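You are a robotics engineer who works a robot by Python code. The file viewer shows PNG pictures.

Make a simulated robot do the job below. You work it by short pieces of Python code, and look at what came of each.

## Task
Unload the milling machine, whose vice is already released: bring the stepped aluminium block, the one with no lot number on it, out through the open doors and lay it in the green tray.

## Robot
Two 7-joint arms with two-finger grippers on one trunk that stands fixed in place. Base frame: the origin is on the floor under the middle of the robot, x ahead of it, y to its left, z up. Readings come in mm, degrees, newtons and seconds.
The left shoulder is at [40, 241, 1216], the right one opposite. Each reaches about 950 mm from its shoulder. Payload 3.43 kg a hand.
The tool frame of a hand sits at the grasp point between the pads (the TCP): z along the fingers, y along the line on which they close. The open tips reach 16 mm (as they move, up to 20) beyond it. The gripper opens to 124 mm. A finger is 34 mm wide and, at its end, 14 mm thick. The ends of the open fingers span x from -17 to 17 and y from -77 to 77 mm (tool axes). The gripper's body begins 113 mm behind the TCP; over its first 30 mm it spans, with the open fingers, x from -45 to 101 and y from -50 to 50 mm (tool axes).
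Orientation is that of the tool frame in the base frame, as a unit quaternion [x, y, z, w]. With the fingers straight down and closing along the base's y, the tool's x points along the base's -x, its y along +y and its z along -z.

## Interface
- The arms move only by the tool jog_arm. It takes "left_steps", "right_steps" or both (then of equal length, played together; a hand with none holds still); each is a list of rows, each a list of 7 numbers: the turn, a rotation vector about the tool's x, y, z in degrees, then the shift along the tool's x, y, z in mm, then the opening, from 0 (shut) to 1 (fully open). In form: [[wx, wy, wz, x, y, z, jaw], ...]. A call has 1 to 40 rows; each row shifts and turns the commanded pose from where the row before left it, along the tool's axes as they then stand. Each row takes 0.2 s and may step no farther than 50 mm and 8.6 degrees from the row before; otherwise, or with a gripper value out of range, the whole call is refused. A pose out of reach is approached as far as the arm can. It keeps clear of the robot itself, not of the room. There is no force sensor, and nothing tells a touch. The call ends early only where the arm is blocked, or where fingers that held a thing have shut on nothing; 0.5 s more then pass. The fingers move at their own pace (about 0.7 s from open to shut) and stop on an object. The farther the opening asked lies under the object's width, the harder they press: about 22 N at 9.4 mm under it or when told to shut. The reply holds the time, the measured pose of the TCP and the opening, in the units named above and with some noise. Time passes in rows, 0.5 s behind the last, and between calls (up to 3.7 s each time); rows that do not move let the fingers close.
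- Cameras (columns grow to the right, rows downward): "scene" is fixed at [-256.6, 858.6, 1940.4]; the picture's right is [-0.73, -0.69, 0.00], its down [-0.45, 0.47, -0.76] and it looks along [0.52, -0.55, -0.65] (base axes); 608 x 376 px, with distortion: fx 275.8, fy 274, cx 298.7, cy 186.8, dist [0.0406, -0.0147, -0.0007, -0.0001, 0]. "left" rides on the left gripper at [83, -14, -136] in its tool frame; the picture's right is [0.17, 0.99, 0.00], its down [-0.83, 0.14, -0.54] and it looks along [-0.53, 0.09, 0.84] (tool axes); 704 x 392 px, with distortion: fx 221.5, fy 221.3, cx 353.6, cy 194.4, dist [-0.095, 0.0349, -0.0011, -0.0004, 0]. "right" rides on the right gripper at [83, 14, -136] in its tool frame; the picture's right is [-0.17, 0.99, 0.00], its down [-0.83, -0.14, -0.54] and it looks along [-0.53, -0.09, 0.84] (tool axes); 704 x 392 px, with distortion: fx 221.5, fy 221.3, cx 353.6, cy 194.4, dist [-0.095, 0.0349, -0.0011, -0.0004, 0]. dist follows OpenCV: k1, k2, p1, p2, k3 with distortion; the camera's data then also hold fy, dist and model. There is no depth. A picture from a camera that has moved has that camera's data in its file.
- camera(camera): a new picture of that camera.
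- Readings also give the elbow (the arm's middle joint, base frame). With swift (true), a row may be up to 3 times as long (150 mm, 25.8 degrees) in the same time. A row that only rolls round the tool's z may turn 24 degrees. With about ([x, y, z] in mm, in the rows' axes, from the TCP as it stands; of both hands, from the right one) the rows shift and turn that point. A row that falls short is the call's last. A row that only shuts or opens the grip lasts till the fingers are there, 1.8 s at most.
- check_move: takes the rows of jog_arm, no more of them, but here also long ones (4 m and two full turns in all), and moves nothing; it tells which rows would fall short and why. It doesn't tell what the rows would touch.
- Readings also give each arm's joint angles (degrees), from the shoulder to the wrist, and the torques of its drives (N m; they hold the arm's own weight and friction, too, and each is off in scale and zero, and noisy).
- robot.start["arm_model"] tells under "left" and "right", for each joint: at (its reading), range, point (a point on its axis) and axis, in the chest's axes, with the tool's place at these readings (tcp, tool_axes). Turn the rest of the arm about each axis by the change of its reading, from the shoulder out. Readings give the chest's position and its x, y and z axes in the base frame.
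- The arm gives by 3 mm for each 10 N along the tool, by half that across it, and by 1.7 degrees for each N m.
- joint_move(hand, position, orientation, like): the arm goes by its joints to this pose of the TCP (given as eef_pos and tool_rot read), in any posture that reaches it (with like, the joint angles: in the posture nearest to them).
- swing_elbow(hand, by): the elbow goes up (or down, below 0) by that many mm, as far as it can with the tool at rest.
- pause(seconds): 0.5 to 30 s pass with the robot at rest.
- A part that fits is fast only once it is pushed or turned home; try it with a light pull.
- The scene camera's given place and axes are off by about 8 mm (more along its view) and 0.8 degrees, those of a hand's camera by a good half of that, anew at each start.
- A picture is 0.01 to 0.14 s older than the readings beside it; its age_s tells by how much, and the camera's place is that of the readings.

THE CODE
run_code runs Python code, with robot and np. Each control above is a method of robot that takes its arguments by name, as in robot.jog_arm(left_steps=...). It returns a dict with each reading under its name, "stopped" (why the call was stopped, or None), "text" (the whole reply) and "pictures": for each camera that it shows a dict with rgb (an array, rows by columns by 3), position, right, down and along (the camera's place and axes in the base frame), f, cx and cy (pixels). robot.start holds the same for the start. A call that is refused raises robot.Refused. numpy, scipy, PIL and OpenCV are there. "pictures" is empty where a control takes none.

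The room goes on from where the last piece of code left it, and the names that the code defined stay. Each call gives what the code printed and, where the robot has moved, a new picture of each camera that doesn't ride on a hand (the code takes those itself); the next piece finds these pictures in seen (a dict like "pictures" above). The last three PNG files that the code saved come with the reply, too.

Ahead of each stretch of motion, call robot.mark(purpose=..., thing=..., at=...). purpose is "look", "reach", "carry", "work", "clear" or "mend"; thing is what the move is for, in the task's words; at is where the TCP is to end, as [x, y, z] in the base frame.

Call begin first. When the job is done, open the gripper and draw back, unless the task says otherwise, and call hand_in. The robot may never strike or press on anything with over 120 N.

Request:
begin()

```text
The code runs in /workdir/runs/start0.
time_s: 0.0
left_eef_pos: [314.4, 129.6, 1416.5]
left_tool_rot: [-0.001, 1.0, -0.002, -0.001]
left_finger_gap: 124.1
left_joint angles: [152.5, 30.9, -96.0, 91.1, -93.5, 148.1, -170.5]
left_joint torques: [12.44, -2.27, 5.02, -6.09, 0.09, -0.04, 0.02]
left_elbow: [195.8, 403.2, 1509.6]
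right_eef_pos: [195.3, -512.0, 1414.7]
right_tool_rot: [0.0, 1.0, 0.0, 0.0]
right_finger_gap: 124.1
right_joint angles: [143.5, -8.7, 67.3, 88.8, -24.5, 144.1, 19.6]
right_joint torques: [9.24, -4.32, -5.1, -5.93, -0.05, -0.01, 0.08]
right_elbow: [248.2, -216.9, 1517.5]
chest position: [-0.2, -1.2, 1215.3]
chest axes: [[1.0, 0.0, 0.0], [0.0, 1.0, 0.0], [0.0, 0.0, 1.0]]
at 0 s; pictures: scene
```

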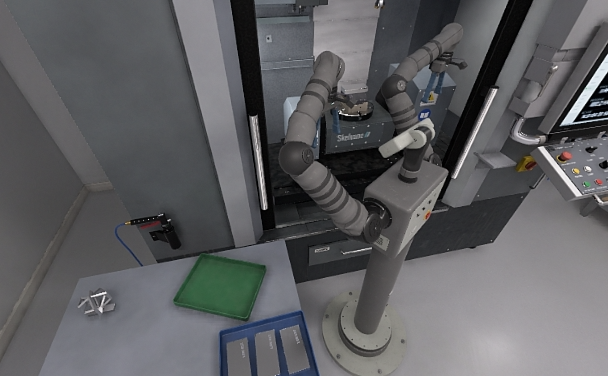

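```python
from PIL import Image
import cv2
print(robot.start.keys())
print(robot.start['text'])
print(robot.start['arm_model'])
def save(p,name,scale=2,crop=None):
    im=Image.fromarray(p['rgb'])
    if crop: im=im.crop(crop)
    im=im.resize((int(im.width*scale),int(im.height*scale)),Image.LANCZOS)
    im.save(name)
P={}
for c in ['scene','left','right']:
    r=robot.camera(camera=c)
    P[c]=r['pictures'][c]
    print({k:v for k,v in P[c].items() if k!='rgb'})
    save(P[c],c+'.png',2.5 if c=='scene' else 2)
```

```text
dict_keys(['stopped', 'text', 'time_s', 'left_eef_pos', 'left_tool_rot', 'left_finger_gap', 'left_joint angles', 'left_joint torques', 'left_elbow', 'right_eef_pos', 'right_tool_rot', 'right_finger_gap', 'right_joint angles', 'right_joint torques', 'right_elbow', 'chest position', 'chest axes', 'pictures', 'arm_model'])
time_s: 0.0
left_eef_pos: [314.4, 129.6, 1416.5]
left_tool_rot: [-0.001, 1.0, -0.002, -0.001]
left_finger_gap: 124.1
left_joint angles: [152.5, 30.9, -96.0, 91.1, -93.5, 148.1, -170.5]
left_joint torques: [12.44, -2.27, 5.02, -6.09, 0.09, -0.04, 0.02]
left_elbow: [195.8, 403.2, 1509.6]
right_eef_pos: [195.3, -512.0, 1414.7]
right_tool_rot: [0.0, 1.0, 0.0, 0.0]
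right_finger_gap: 124.1
right_joint angles: [143.5, -8.7, 67.3, 88.8, -24.5, 144.1, 19.6]
right_joint torques: [9.24, -4.32, -5.1, -5.93, -0.05, -0.01, 0.08]
right_elbow: [248.2, -216.9, 1517.5]
chest position: [-0.2, -1.2, 1215.3]
chest axes: [[1.0, 0.0, 0.0], [0.0, 1.0, 0.0], [0.0, 0.0, 1.0]]
{'left': {'at': [152.51, 30.88, -95.98, 91.15, -93.55, 148.15, -170.5], 'range': [[-66.0, 170.0], [-23.0, 147.0], [-147.0, 147.0], [2.0, 144.0], [-164.0, 164.0], [-164.0, 164.0], [-172.0, 172.0]], 'point': [[40.0, 168.3, 0.0], [40.0, 241.2, 0.0], [83.5, 297.6, 83.7], [195.4, 402.5, 291.5], [242.0, 326.1, 357.0], [314.4, 130.7, 445.1], [314.4, 130.5, 390.1]], 'axis': [[0.0, -1.0, 0.0], [-0.8871, 0.0, 0.4616], [-0.3962, -0.5132, -0.7614], [0.8576, 0.0895, -0.5065], [-0.3201, 0.8637, -0.3893], [0.1419, 0.8559, 0.4973], [0.0007, 0.0032, 1.0]], 'slides': [False, False, False, False, False, False, False], 'tcp': [314.3, 129.9, 200.1], 'tool_axes': [[-1.0, -0.0016, 0.0007], [-0.0016, 1.0, -0.0032], [-0.0007, -0.0032, -1.0]]}, 'right': {'at': [143.5, -8.66, 67.31, 88.81, -24.53, 144.09, 19.62], 'range': [[-66.0, 170.0], [-23.0, 147.0], [-147.0, 147.0], [2.0, 144.0], [-164.0, 164.0], [-164.0, 164.0], [-172.0, 172.0]], 'point': [[40.0, -168.4, 0.0], [40.0, -241.3, 0.0], [104.6, -224.7, 87.3], [248.3, -214.6, 301.7], [243.9, -306.1, 364.4], [195.2, -511.7, 445.2], [195.2, -511.7, 390.2]], 'axis': [[0.0, -1.0, 0.0], [0.8038, 0.0, -0.5949], [0.5881, 0.1505, 0.7947], [0.7762, -0.3813, -0.5022], [-0.2152, -0.9088, 0.3574], [0.2908, -0.8158, -0.4999], [0.0, -0.0003, -1.0]], 'slides': [False, False, False, False, False, False, False], 'tcp': [195.2, -511.8, 200.2], 'tool_axes': [[-1.0, 0.0, 0.0], [0.0, 1.0, -0.0003], [0.0, -0.0003, -1.0]]}}
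{'position': array([-256.6,  858.6, 1940.4]), 'right': array([-0.7276, -0.686 ,  0.    ]), 'down': array([-0.4478,  0.4749, -0.7576]), 'along': array([ 0.5197, -0.5512, -0.6527]), 'f': 275.8, 'cx': 298.7, 'cy': 186.8, 'fy': 274.0, 'dist': array([ 0.0406, -0.0147, -0.0007, -0.0001,  0.    ]), 'model': 'radial', 'age_s': 0.093}
{'position': array([ 232.2,  115.7, 1552.4]), 'right': array([-0.1679,  0.9858, -0.0043]), 'down': array([0.8303, 0.1437, 0.5386]), 'along': array([ 0.5315,  0.0869, -0.8426]), 'f': 221.5, 'cx': 353.6, 'cy': 194.4, 'fy': 221.3, 'dist': array([-0.095 ,  0.0349, -0.0011, -0.0004,  0.    ]), 'model': 'radial', 'age_s': 0.043}
{'position': array([ 112.1, -497.8, 1552.2]), 'right': array([ 1.663e-01,  9.861e-01, -6.000e-04]), 'down': array([ 0.8299, -0.1397,  0.5402]), 'along': array([ 0.5326, -0.0903, -0.8415]), 'f': 221.5, 'cx': 353.6, 'cy': 194.4, 'fy': 221.3, 'dist': array([-0.095 ,  0.0349, -0.0011, -0.0004,  0.    ]), 'model': 'radial', 'age_s': 0.039}
at 0 s; pictures: scene.png, left.png, right.png
```

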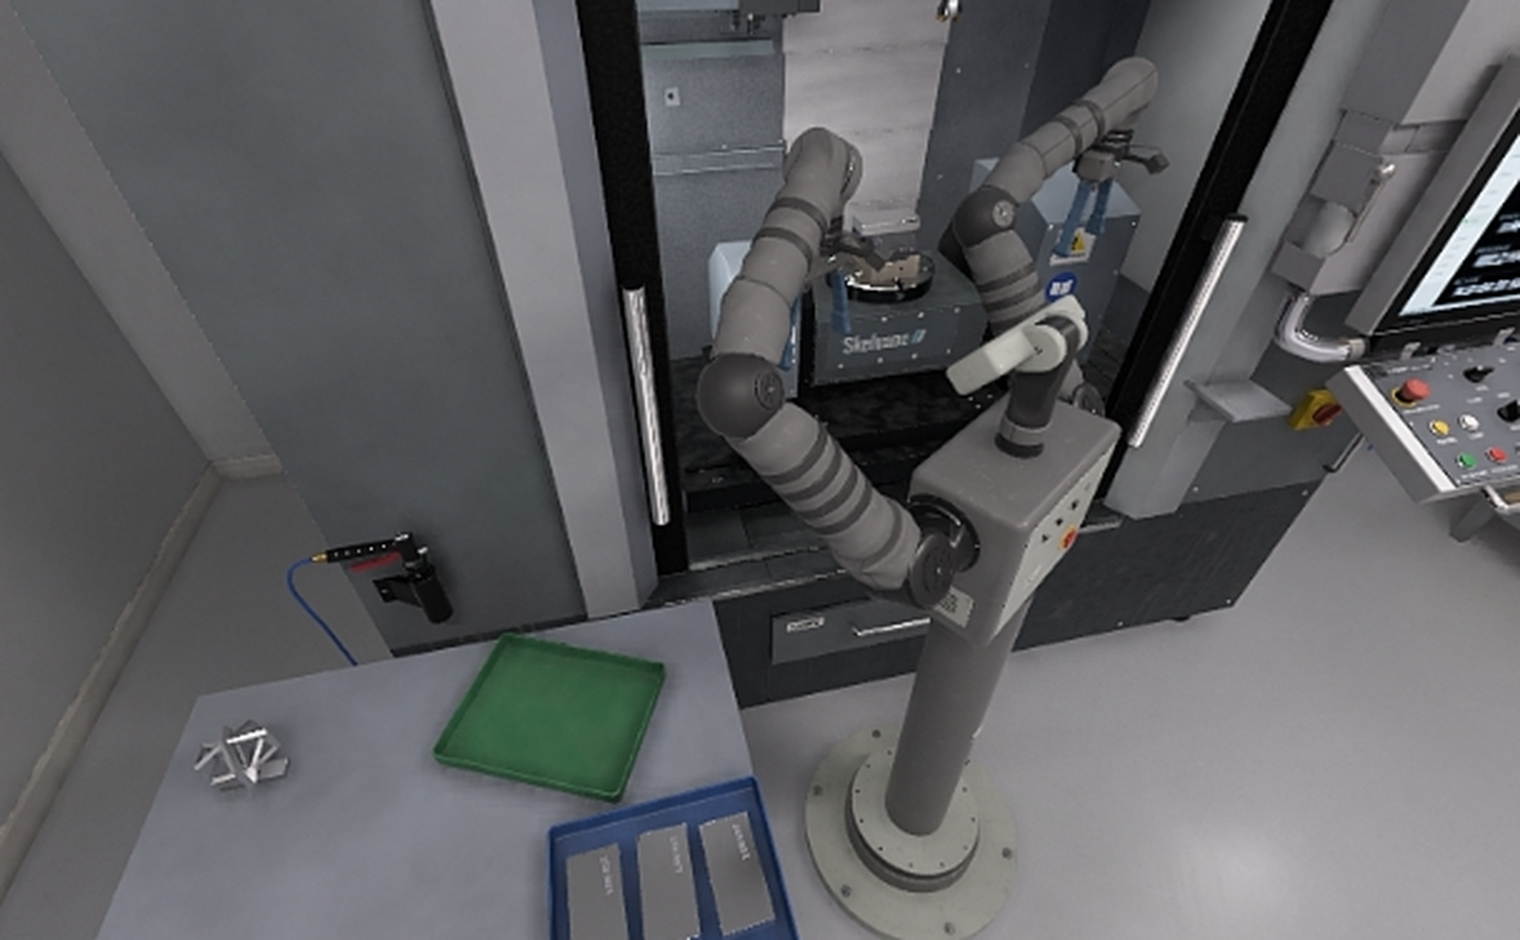

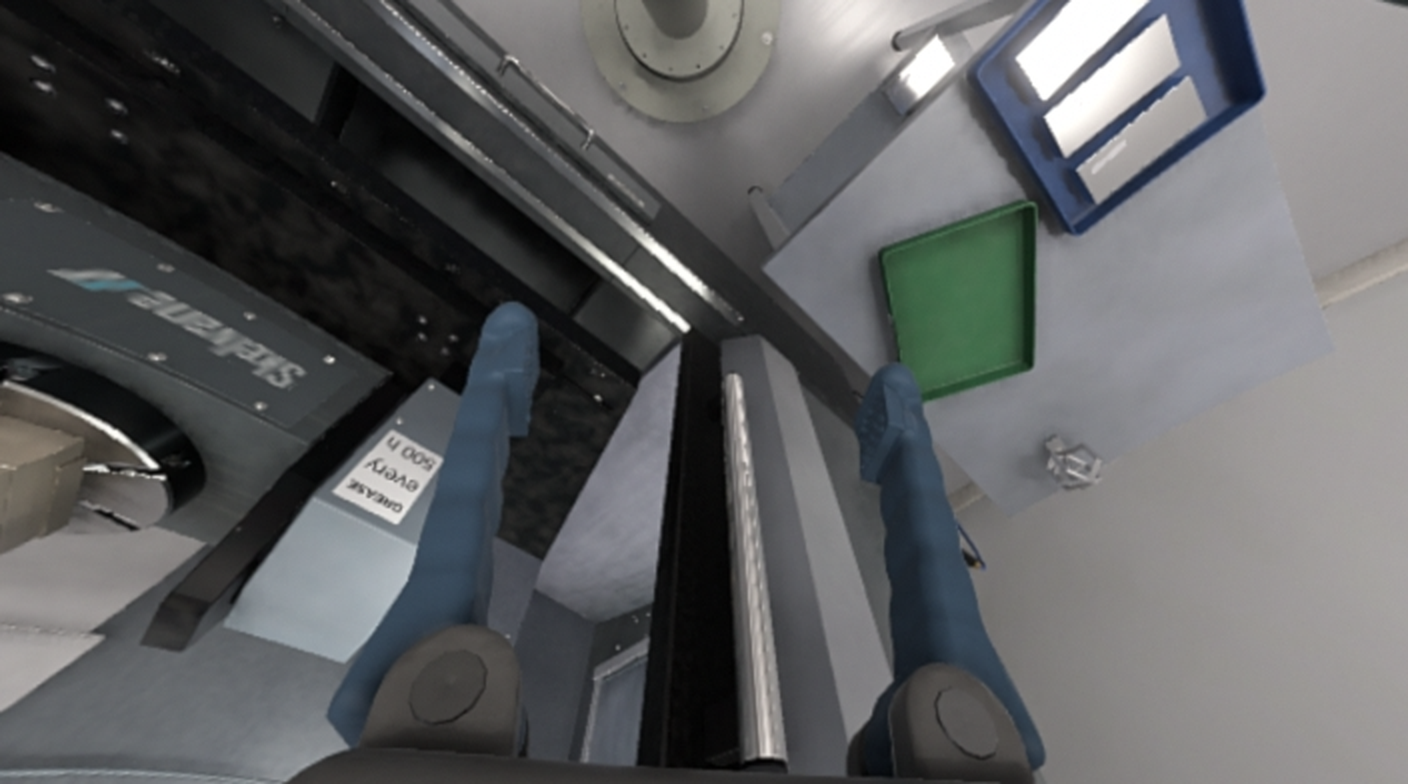

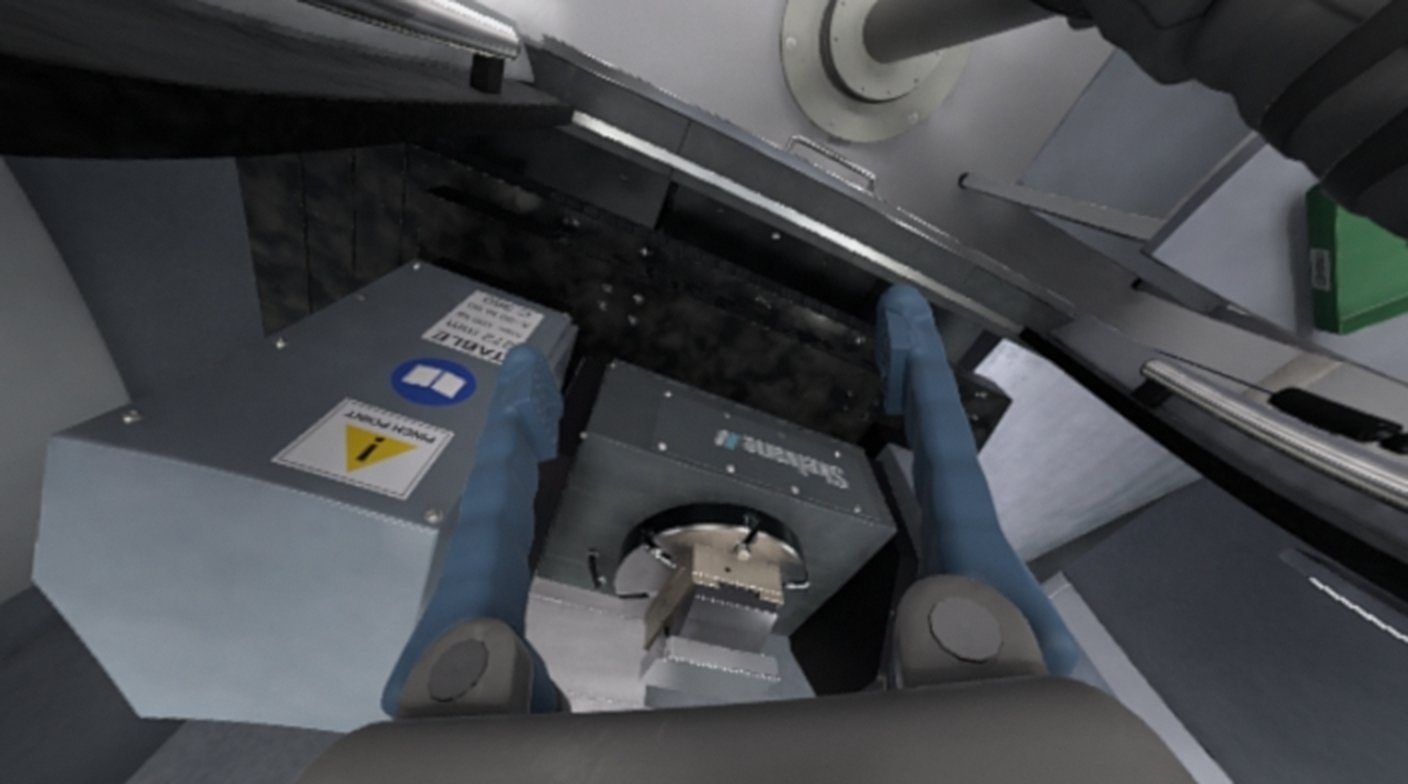

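```python
from scipy.spatial.transform import Rotation as Rot
def K(p): return np.array([[p['f'],0,p['cx']],[0,p.get('fy',p['f']),p['cy']],[0,0,1]])
def Rc(p): return np.array([p['right'],p['down'],p['along']]).T
def ray(p,u,v):
    x=cv2.undistortPointsIter(np.array([[[u,v]]],float),K(p),np.array(p['dist']),None,None,(3,100,1e-9))[0,0]
    d=Rc(p)@np.array([x[0],x[1],1]); return np.array(p['position'],float),d/np.linalg.norm(d)
def onz(p,u,v,z):
    o,d=ray(p,u,v); return o+d*(z-o[2])/d[2]
def proj(p,X):
    X=np.atleast_2d(np.array(X,float)); c=(X-p['position'])@Rc(p)
    return cv2.projectPoints(c,np.zeros(3),np.zeros(3),K(p),np.array(p['dist']))[0][:,0]
def tri(*obs):
    A=np.zeros((3,3));b=np.zeros(3);rs=[]
    for p,u,v in obs:
        o,d=ray(p,u,v);M=np.eye(3)-np.outer(d,d);A+=M;b+=M@o;rs.append((o,M))
    X=np.linalg.solve(A,b)
    return X.round(1),[round(float(np.linalg.norm(M@(X-o))),1) for o,M in rs]
def zoom(p,name,crop,scale=8,step=10,gamma=1.0):
    a=p['rgb'] if isinstance(p,dict) else p
    if gamma!=1: a=(255*(a/255.)**gamma).astype(np.uint8)
    x0,y0,x1,y1=crop
    im=np.array(Image.fromarray(a).crop(crop).resize(((x1-x0)*scale,(y1-y0)*scale),Image.BICUBIC))
    for x in range((x0//step+1)*step,x1,step):
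        X=int((x-x0+.5)*scale); cv2.line(im,(X,0),(X,8),(255,255,0),1); cv2.putText(im,str(x),(X-12,20),0,0.4,(255,255,0),1)
    for y in range((y0//step+1)*step,y1,step):
        Y=int((y-y0+.5)*scale); cv2.line(im,(0,Y),(8,Y),(255,255,0),1); cv2.putText(im,str(y),(10,Y+4),0,0.4,(255,255,0),1)
    Image.fromarray(im).save(name)
def avgpic(c,n=6):
    ps=[robot.camera(camera=c)['pictures'][c] for i in range(n)]
    p=dict(ps[-1]); p['rgb']=np.mean([q['rgb'] for q in ps],0).round().astype(np.uint8)
    for k in ['position','right','down','along']: p[k]=np.mean([q[k] for q in ps],0)
    return p
P0={c:avgpic(c) for c in ['scene','left','right']}
zoom(P0['scene'],'a.png',(310,60,400,140),12)
zoom(P0['right'],'b.png',(290,240,420,370),8)
zoom(P0['scene'],'c.png',(230,0,480,180),5,20,0.7)
```

```text
at 0 s; pictures: a.png, b.png, c.png
```

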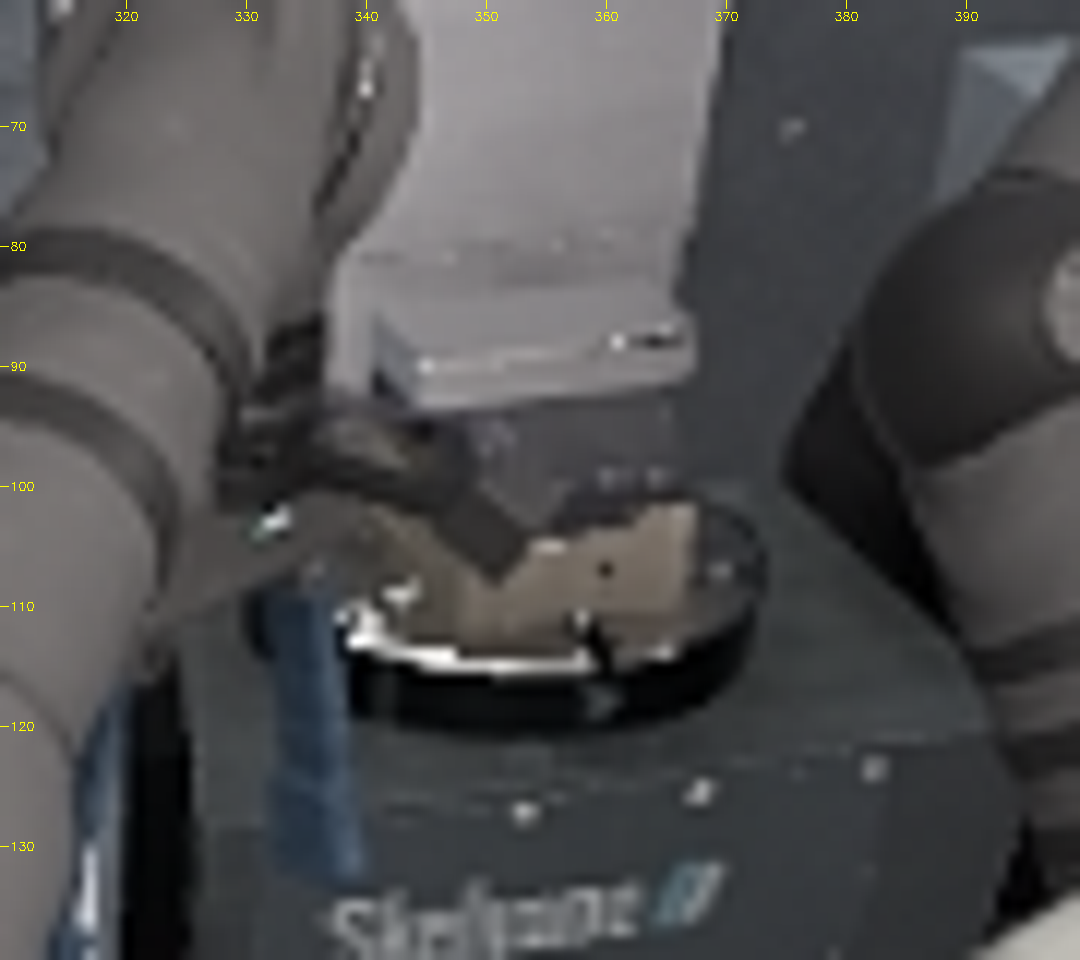

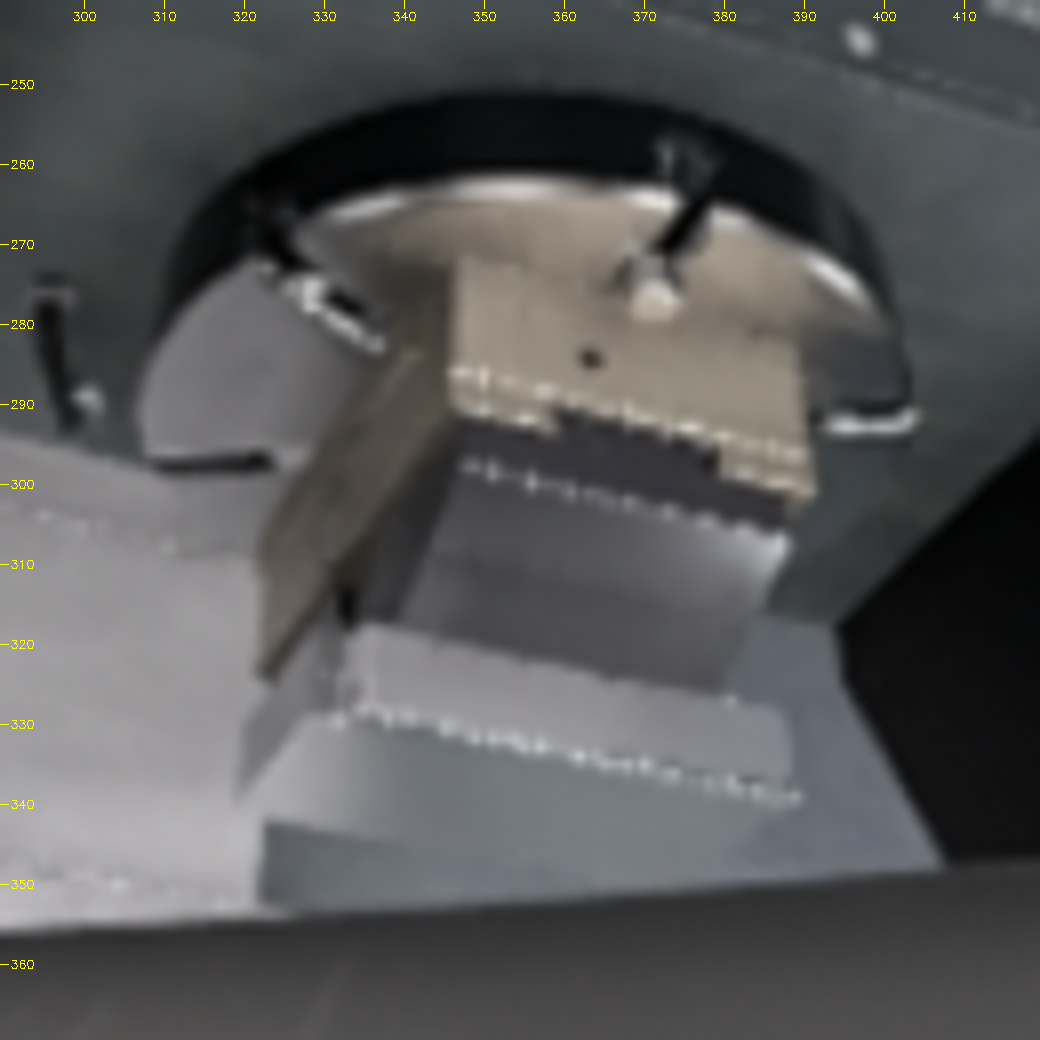

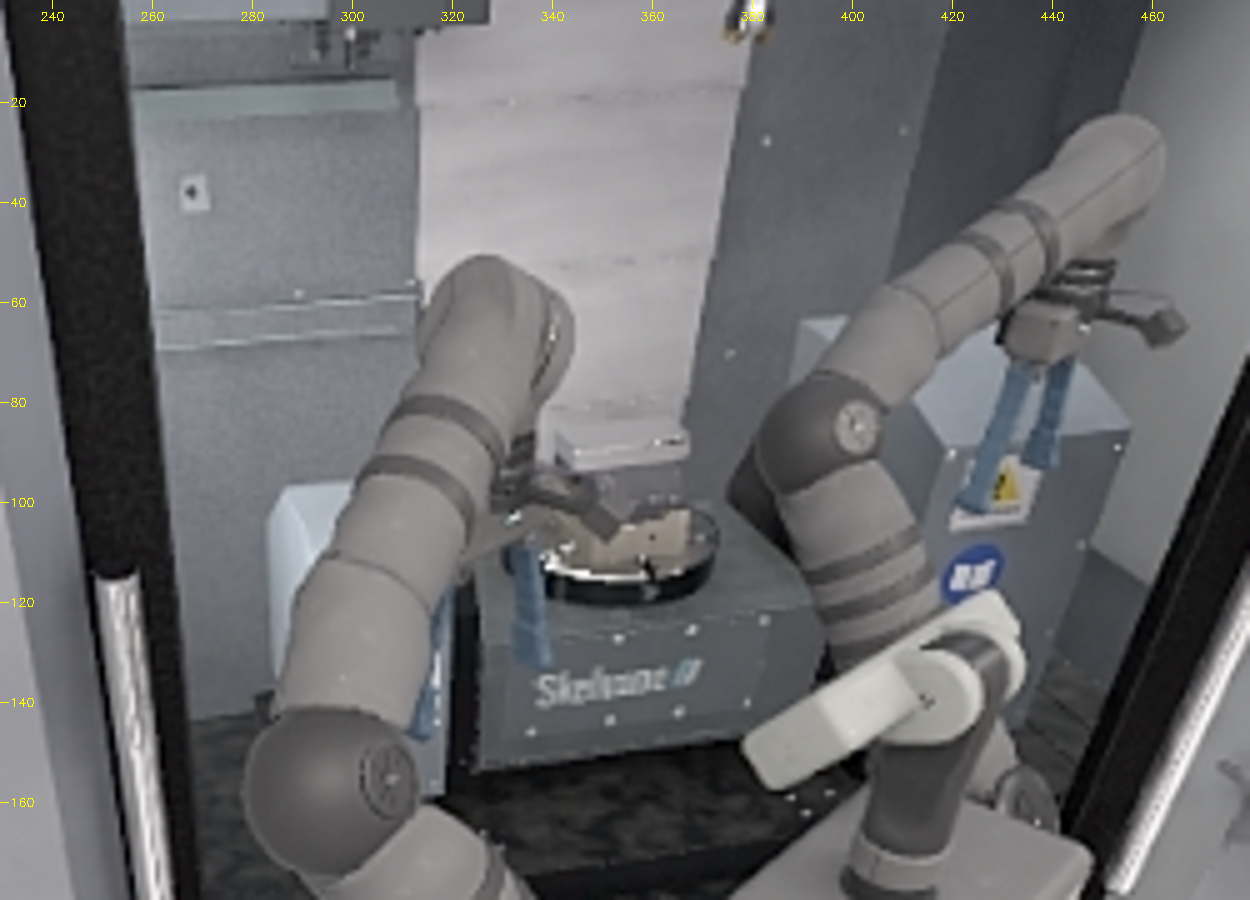

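```python
S,L,R=P0['scene'],P0['left'],P0['right']
print('hole',tri((S,360,107),(R,363.3,284.3)))
print('FL top',tri((S,344.3,90.2),(R,389.5,339)))
print('FR top',tri((S,367.3,87.7),(R,334,328)))
print('FL bot',tri((S,344.3,93.8),(R,388,328)))
print('FR bot',tri((S,367.3,91),(R,334.5,317)))
zoom(S,'a.png',(150,230,330,376),7)
zoom(L,'b.png',(370,60,560,230),6)
zoom(R,'c.png',(270,170,470,300),6,10,0.7)
```

```text
hole (array([ 567.7, -551.2, 1221.6]), [9.4, 9.4])
FL top (array([ 660.8, -505.6, 1312.4]), [8.5, 8.5])
FR top (array([ 575.3, -617. , 1317.8]), [8.4, 8.4])
FL bot (array([ 658.4, -506.3, 1289.6]), [7.1, 7.1])
FR bot (array([ 571.5, -616.9, 1297.4]), [7.0, 7.0])
at 0 s; pictures: a.png, b.png, c.png
```

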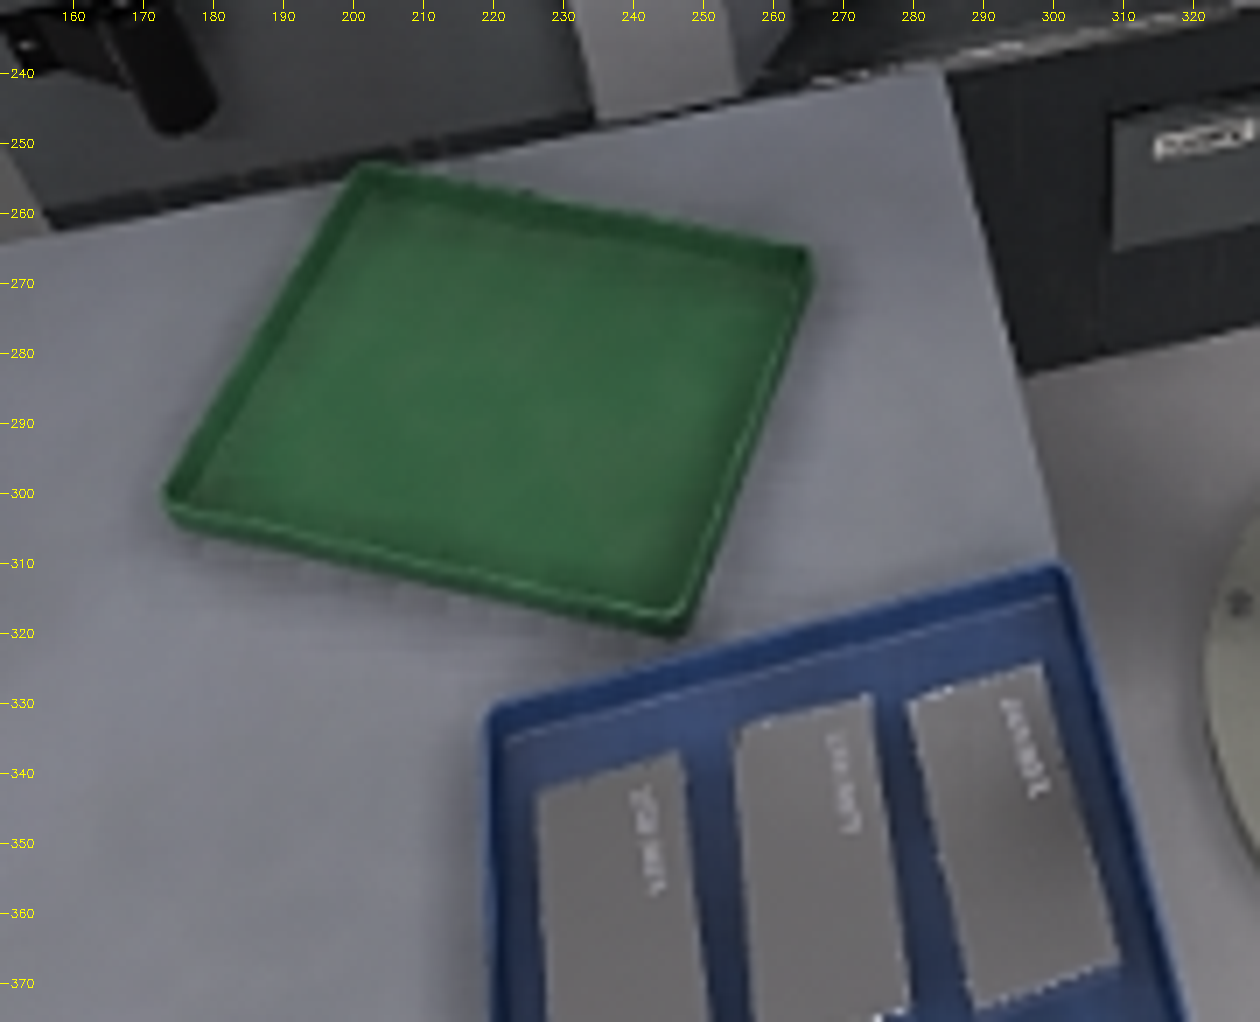

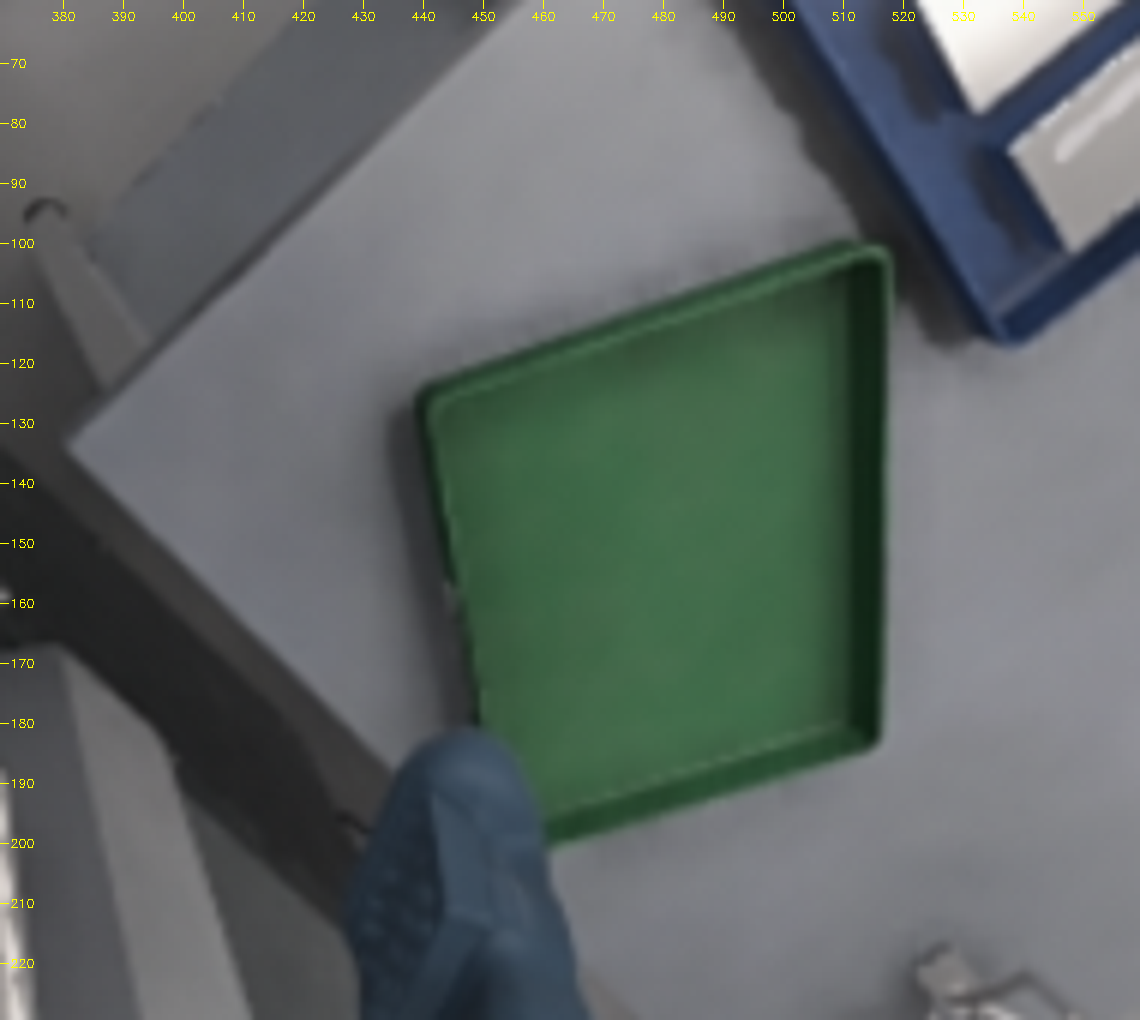

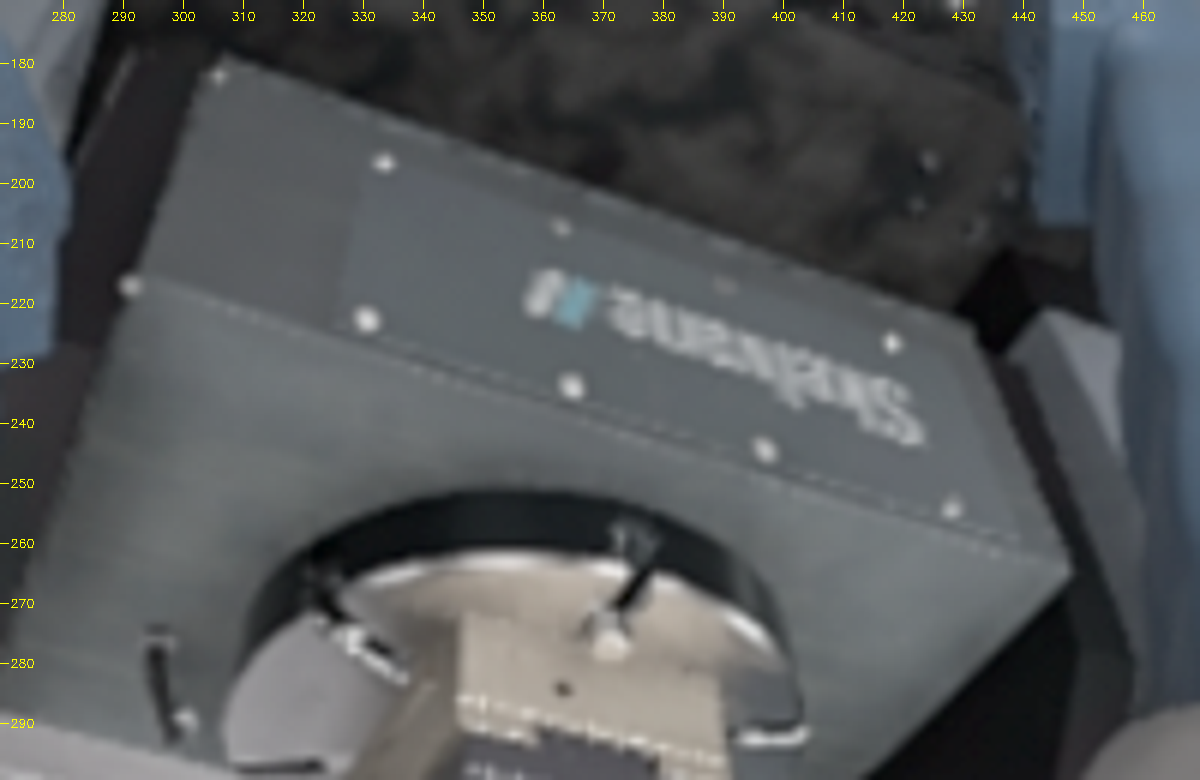

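```python
zoom(L,'a.png',(0,60,240,300),5,10,0.7)
zoom(S,'b.png',(310,100,410,170),12,10,0.7)
zoom(L,'c.png',(230,0,420,210),6,10,0.7)
```

```text
at 0 s; pictures: a.png, b.png, c.png
```

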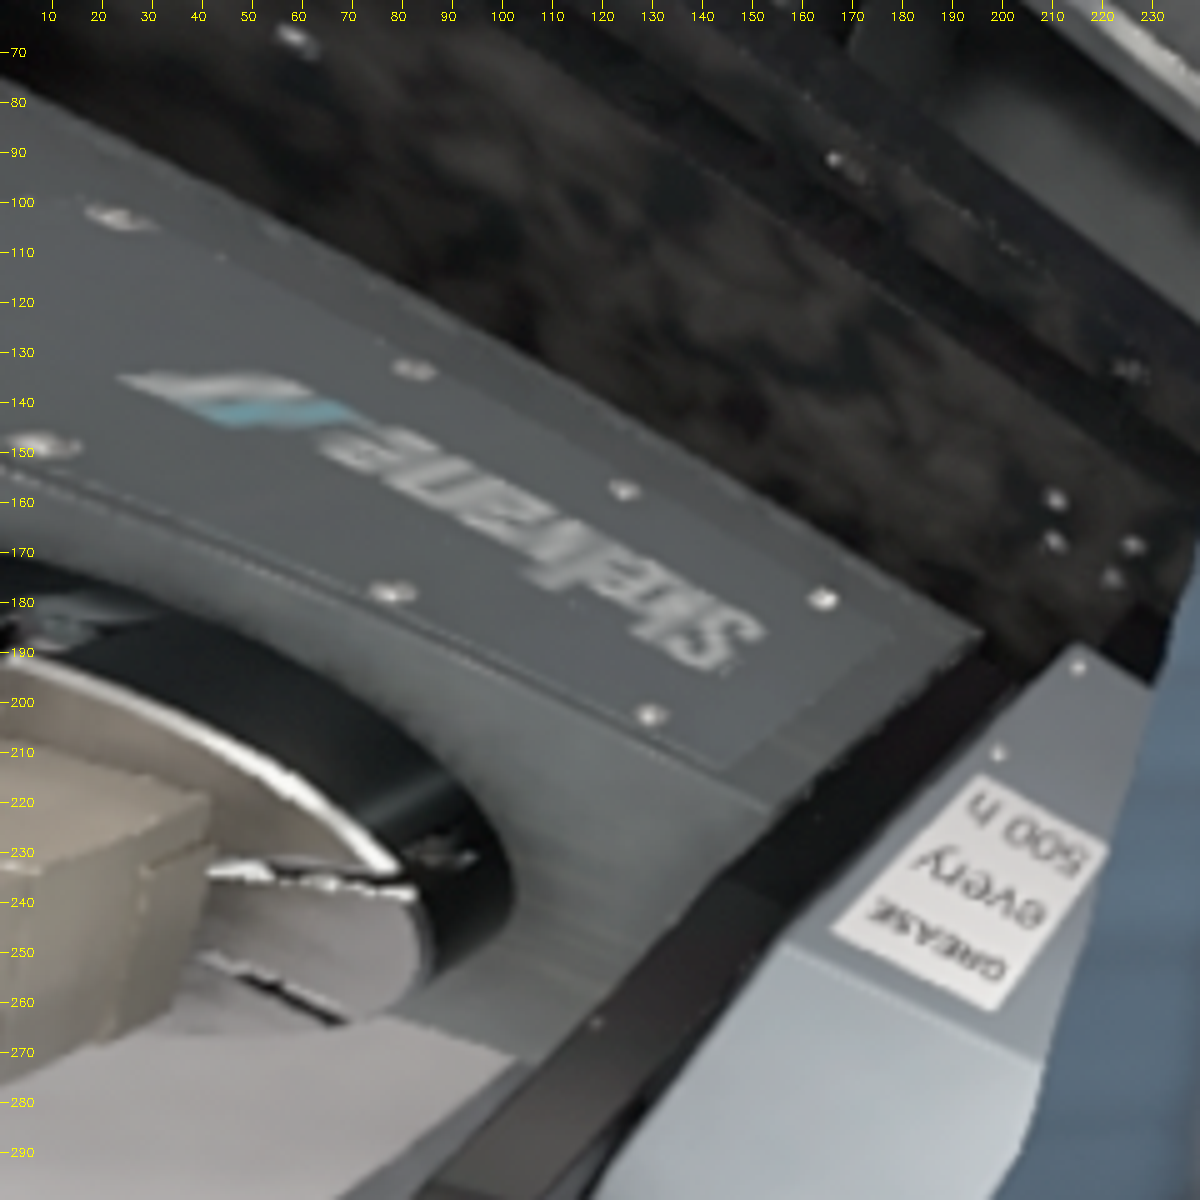

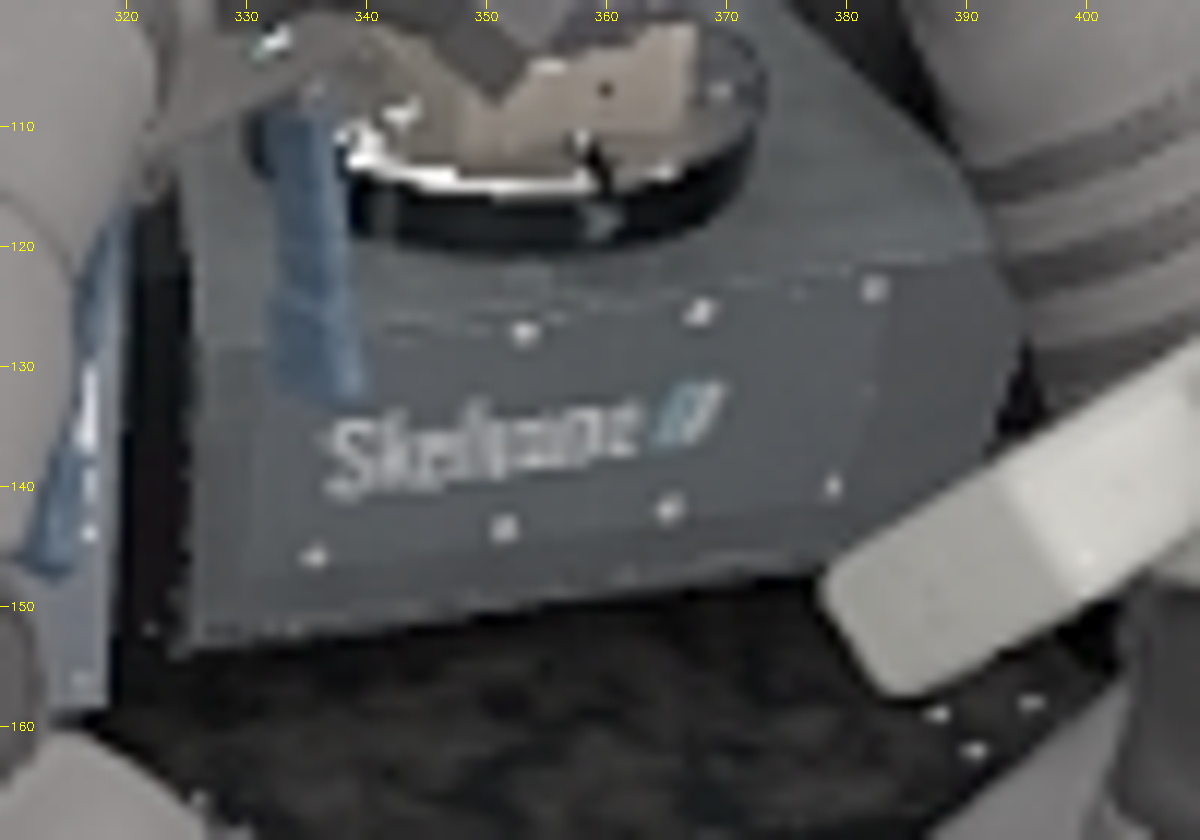

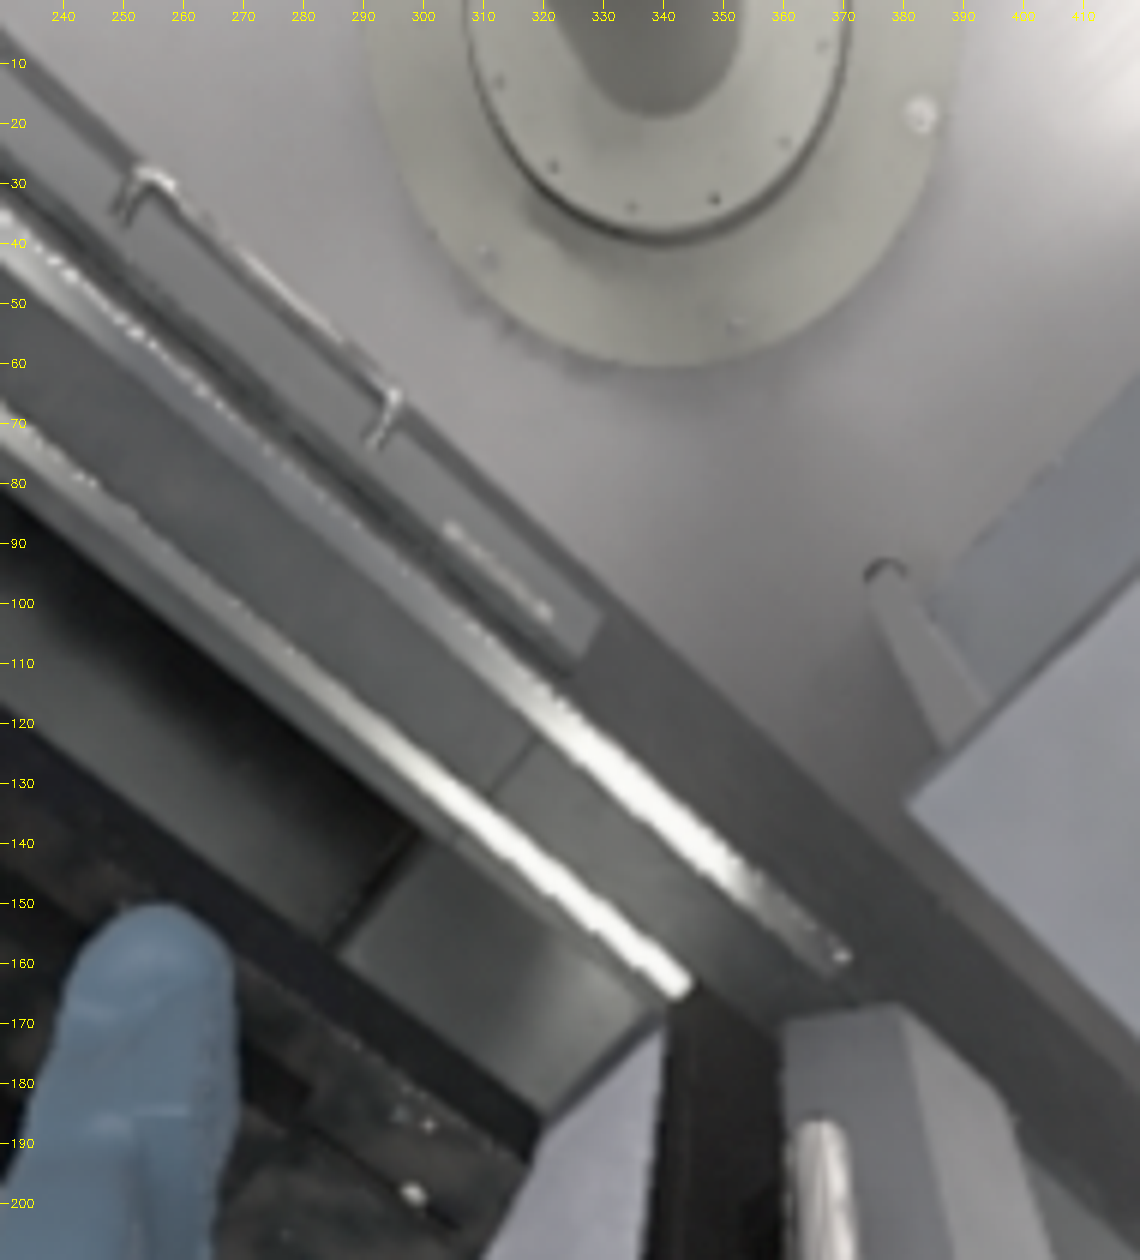

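```python
zoom(S,'a.png',(240,170,440,376),6,10,0.7)
zoom(R,'b.png',(380,0,704,230),4,20,0.7)
zoom(R,'c.png',(140,0,400,130),5,10,0.6)
```

```text
at 0 s; pictures: a.png, b.png, c.png
```

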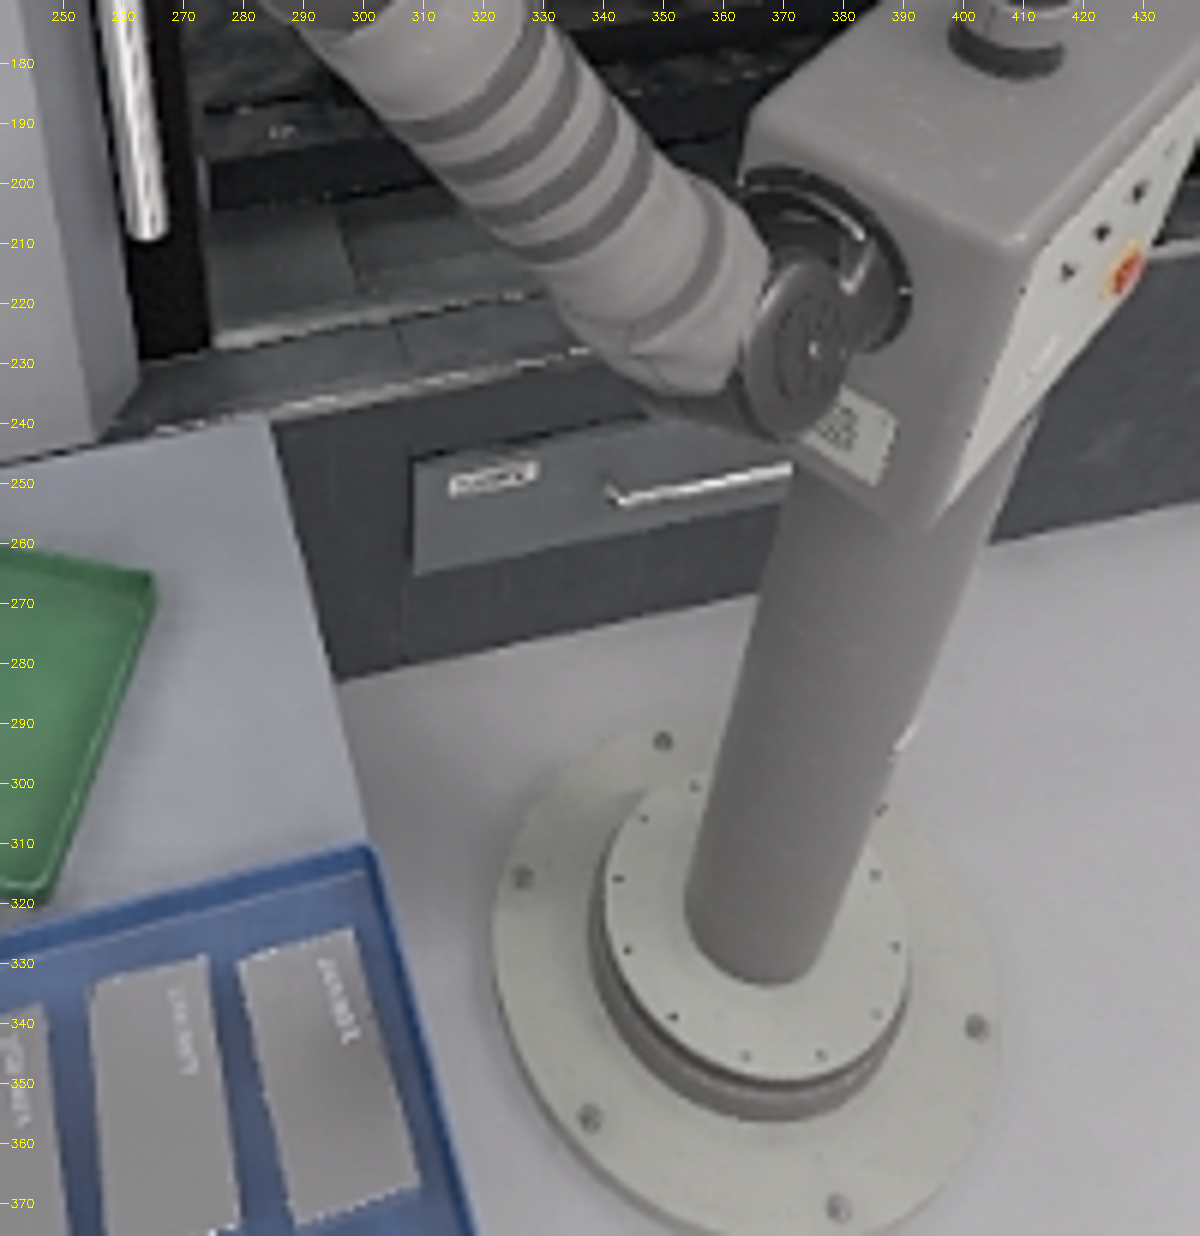

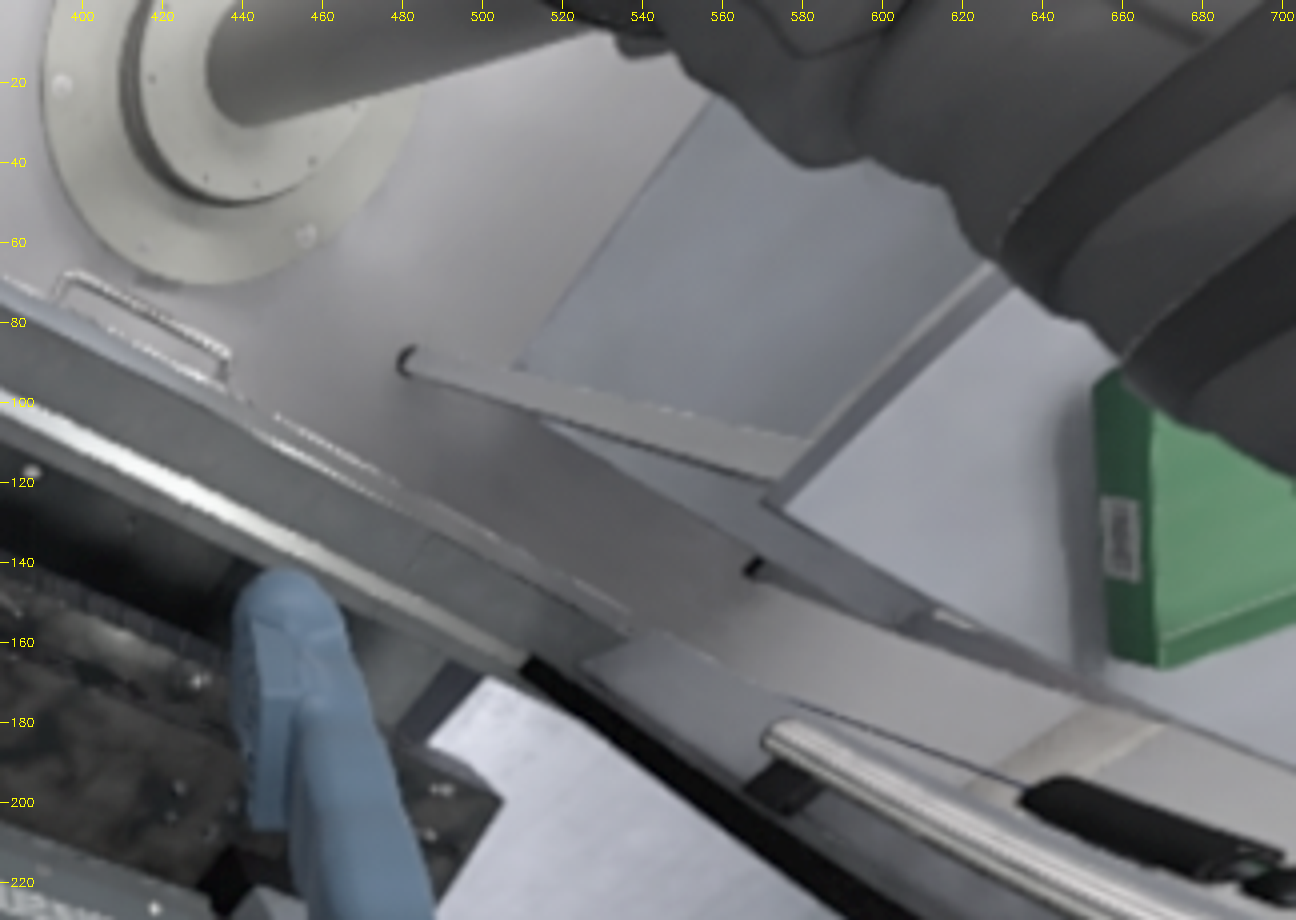

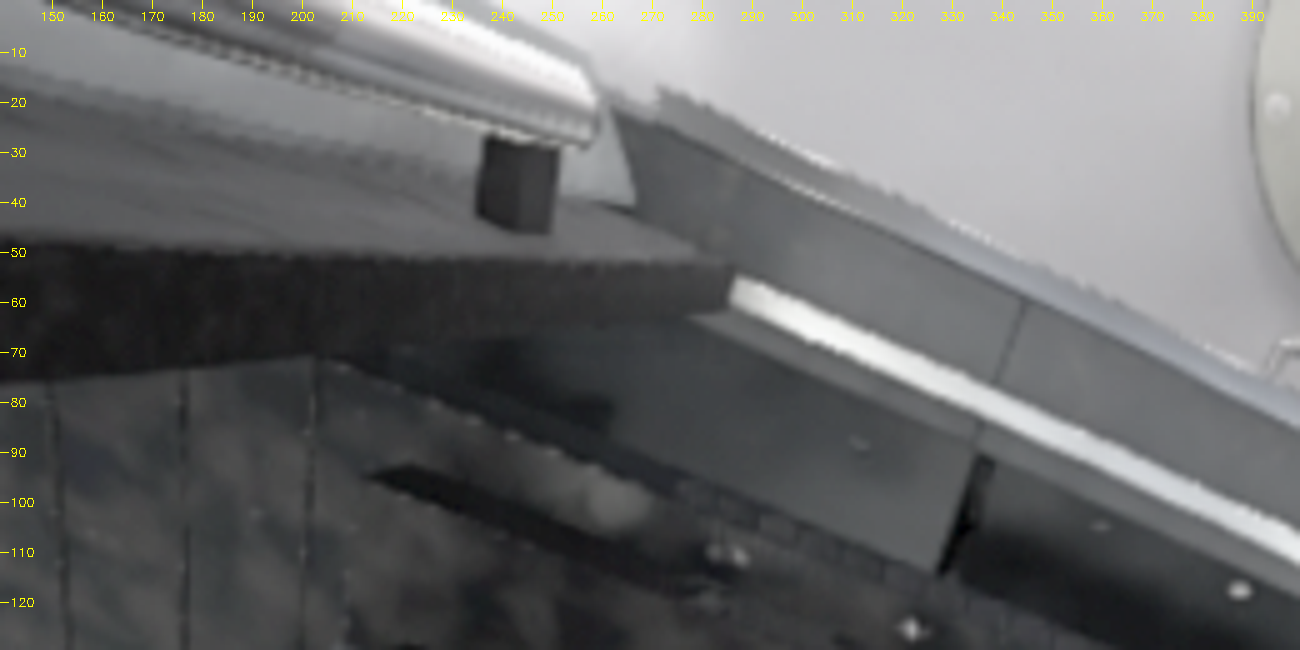

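```python
from scipy.optimize import least_squares
for nm,p,pts in [('S',S,[(350,293),(326.7,315.7),(337.8,355.8),(379.3,370.8),(402,340.7)]),('L',L,[(311,42.5),(352.5,53.5),(383,18.5)]),('R',R,[(395,20.5),(415,61),(456,58.5)])]:
    for u,v in pts:
        X=onz(p,u,v,25); print(nm,X.round(),np.hypot(*X[:2]).round(),np.degrees(np.arctan2(X[1],X[0])).round())
for nm,p,pts in [('S',S,[(355.2,300.5),(346.8,305.8),(342.5,315.8),(344,327.7),(351.7,339),(363.8,345.5),(376.3,345.4),(385.5,338.7),(388.8,327.2),(385.3,315.3)]),('L',L,[(312.7,13),(321.8,27.2),(334.8,34),(348.5,32.7),(360.2,23.2),(366.7,7.2)]),('R',R,[(417.5,19),(431,44),(443.5,45.7),(457.5,39.7),(468,26)])]:
    for u,v in pts:
        X=onz(p,u,v,130); print(nm,X.round(),np.hypot(*X[:2]).round(),np.degrees(np.arctan2(X[1],X[0])).round())
```

```text
S [ 175. -145.   25.] 227.0 -40.0
S [195. 100.  25.] 219.0 27.0
S [ -7. 243.  25.] 244.0 92.0
S [-233.  137.   25.] 270.0 149.0
S [-251. -108.   25.] 274.0 -157.0
L [ 197. -150.   25.] 248.0 -37.0
L [214. 100.  25.] 236.0 25.0
L [ 14. 240.  25.] 240.0 87.0
R [ -30. -238.   25.] 240.0 -97.0
R [ 192. -134.   25.] 235.0 -35.0
R [214. 116.  25.] 244.0 28.0
S [ 95. -70. 130.] 118.0 -37.0
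S [114.  -1. 130.] 114.0 -1.0
S [ 96.  72. 130.] 120.0 37.0
S [ 45. 125. 130.] 133.0 70.0
S [-27. 146. 130.] 149.0 101.0
S [-100.  126.  130.] 161.0 128.0
S [-154.   74.  130.] 171.0 154.0
S [-175.    3.  130.] 175.0 179.0
S [-155.  -71.  130.] 171.0 -156.0
S [-102. -122.  130.] 159.0 -130.0
L [  66. -133.  130.] 149.0 -63.0
L [120. -80. 130.] 145.0 -34.0
L [140.  -8. 130.] 140.0 -3.0
L [122.  63. 130.] 138.0 27.0
L [ 70. 117. 130.] 137.0 59.0
L [ -3. 138. 130.] 138.0 91.0
R [  -8. -138.  130.] 139.0 -94.0
R [116. -68. 130.] 135.0 -30.0
R [134.   1. 130.] 134.0 0.0
R [116.  77. 130.] 139.0 33.0
R [ 62. 129. 130.] 143.0 64.0
at 0 s; pictures: none, as the robot has not moved
```

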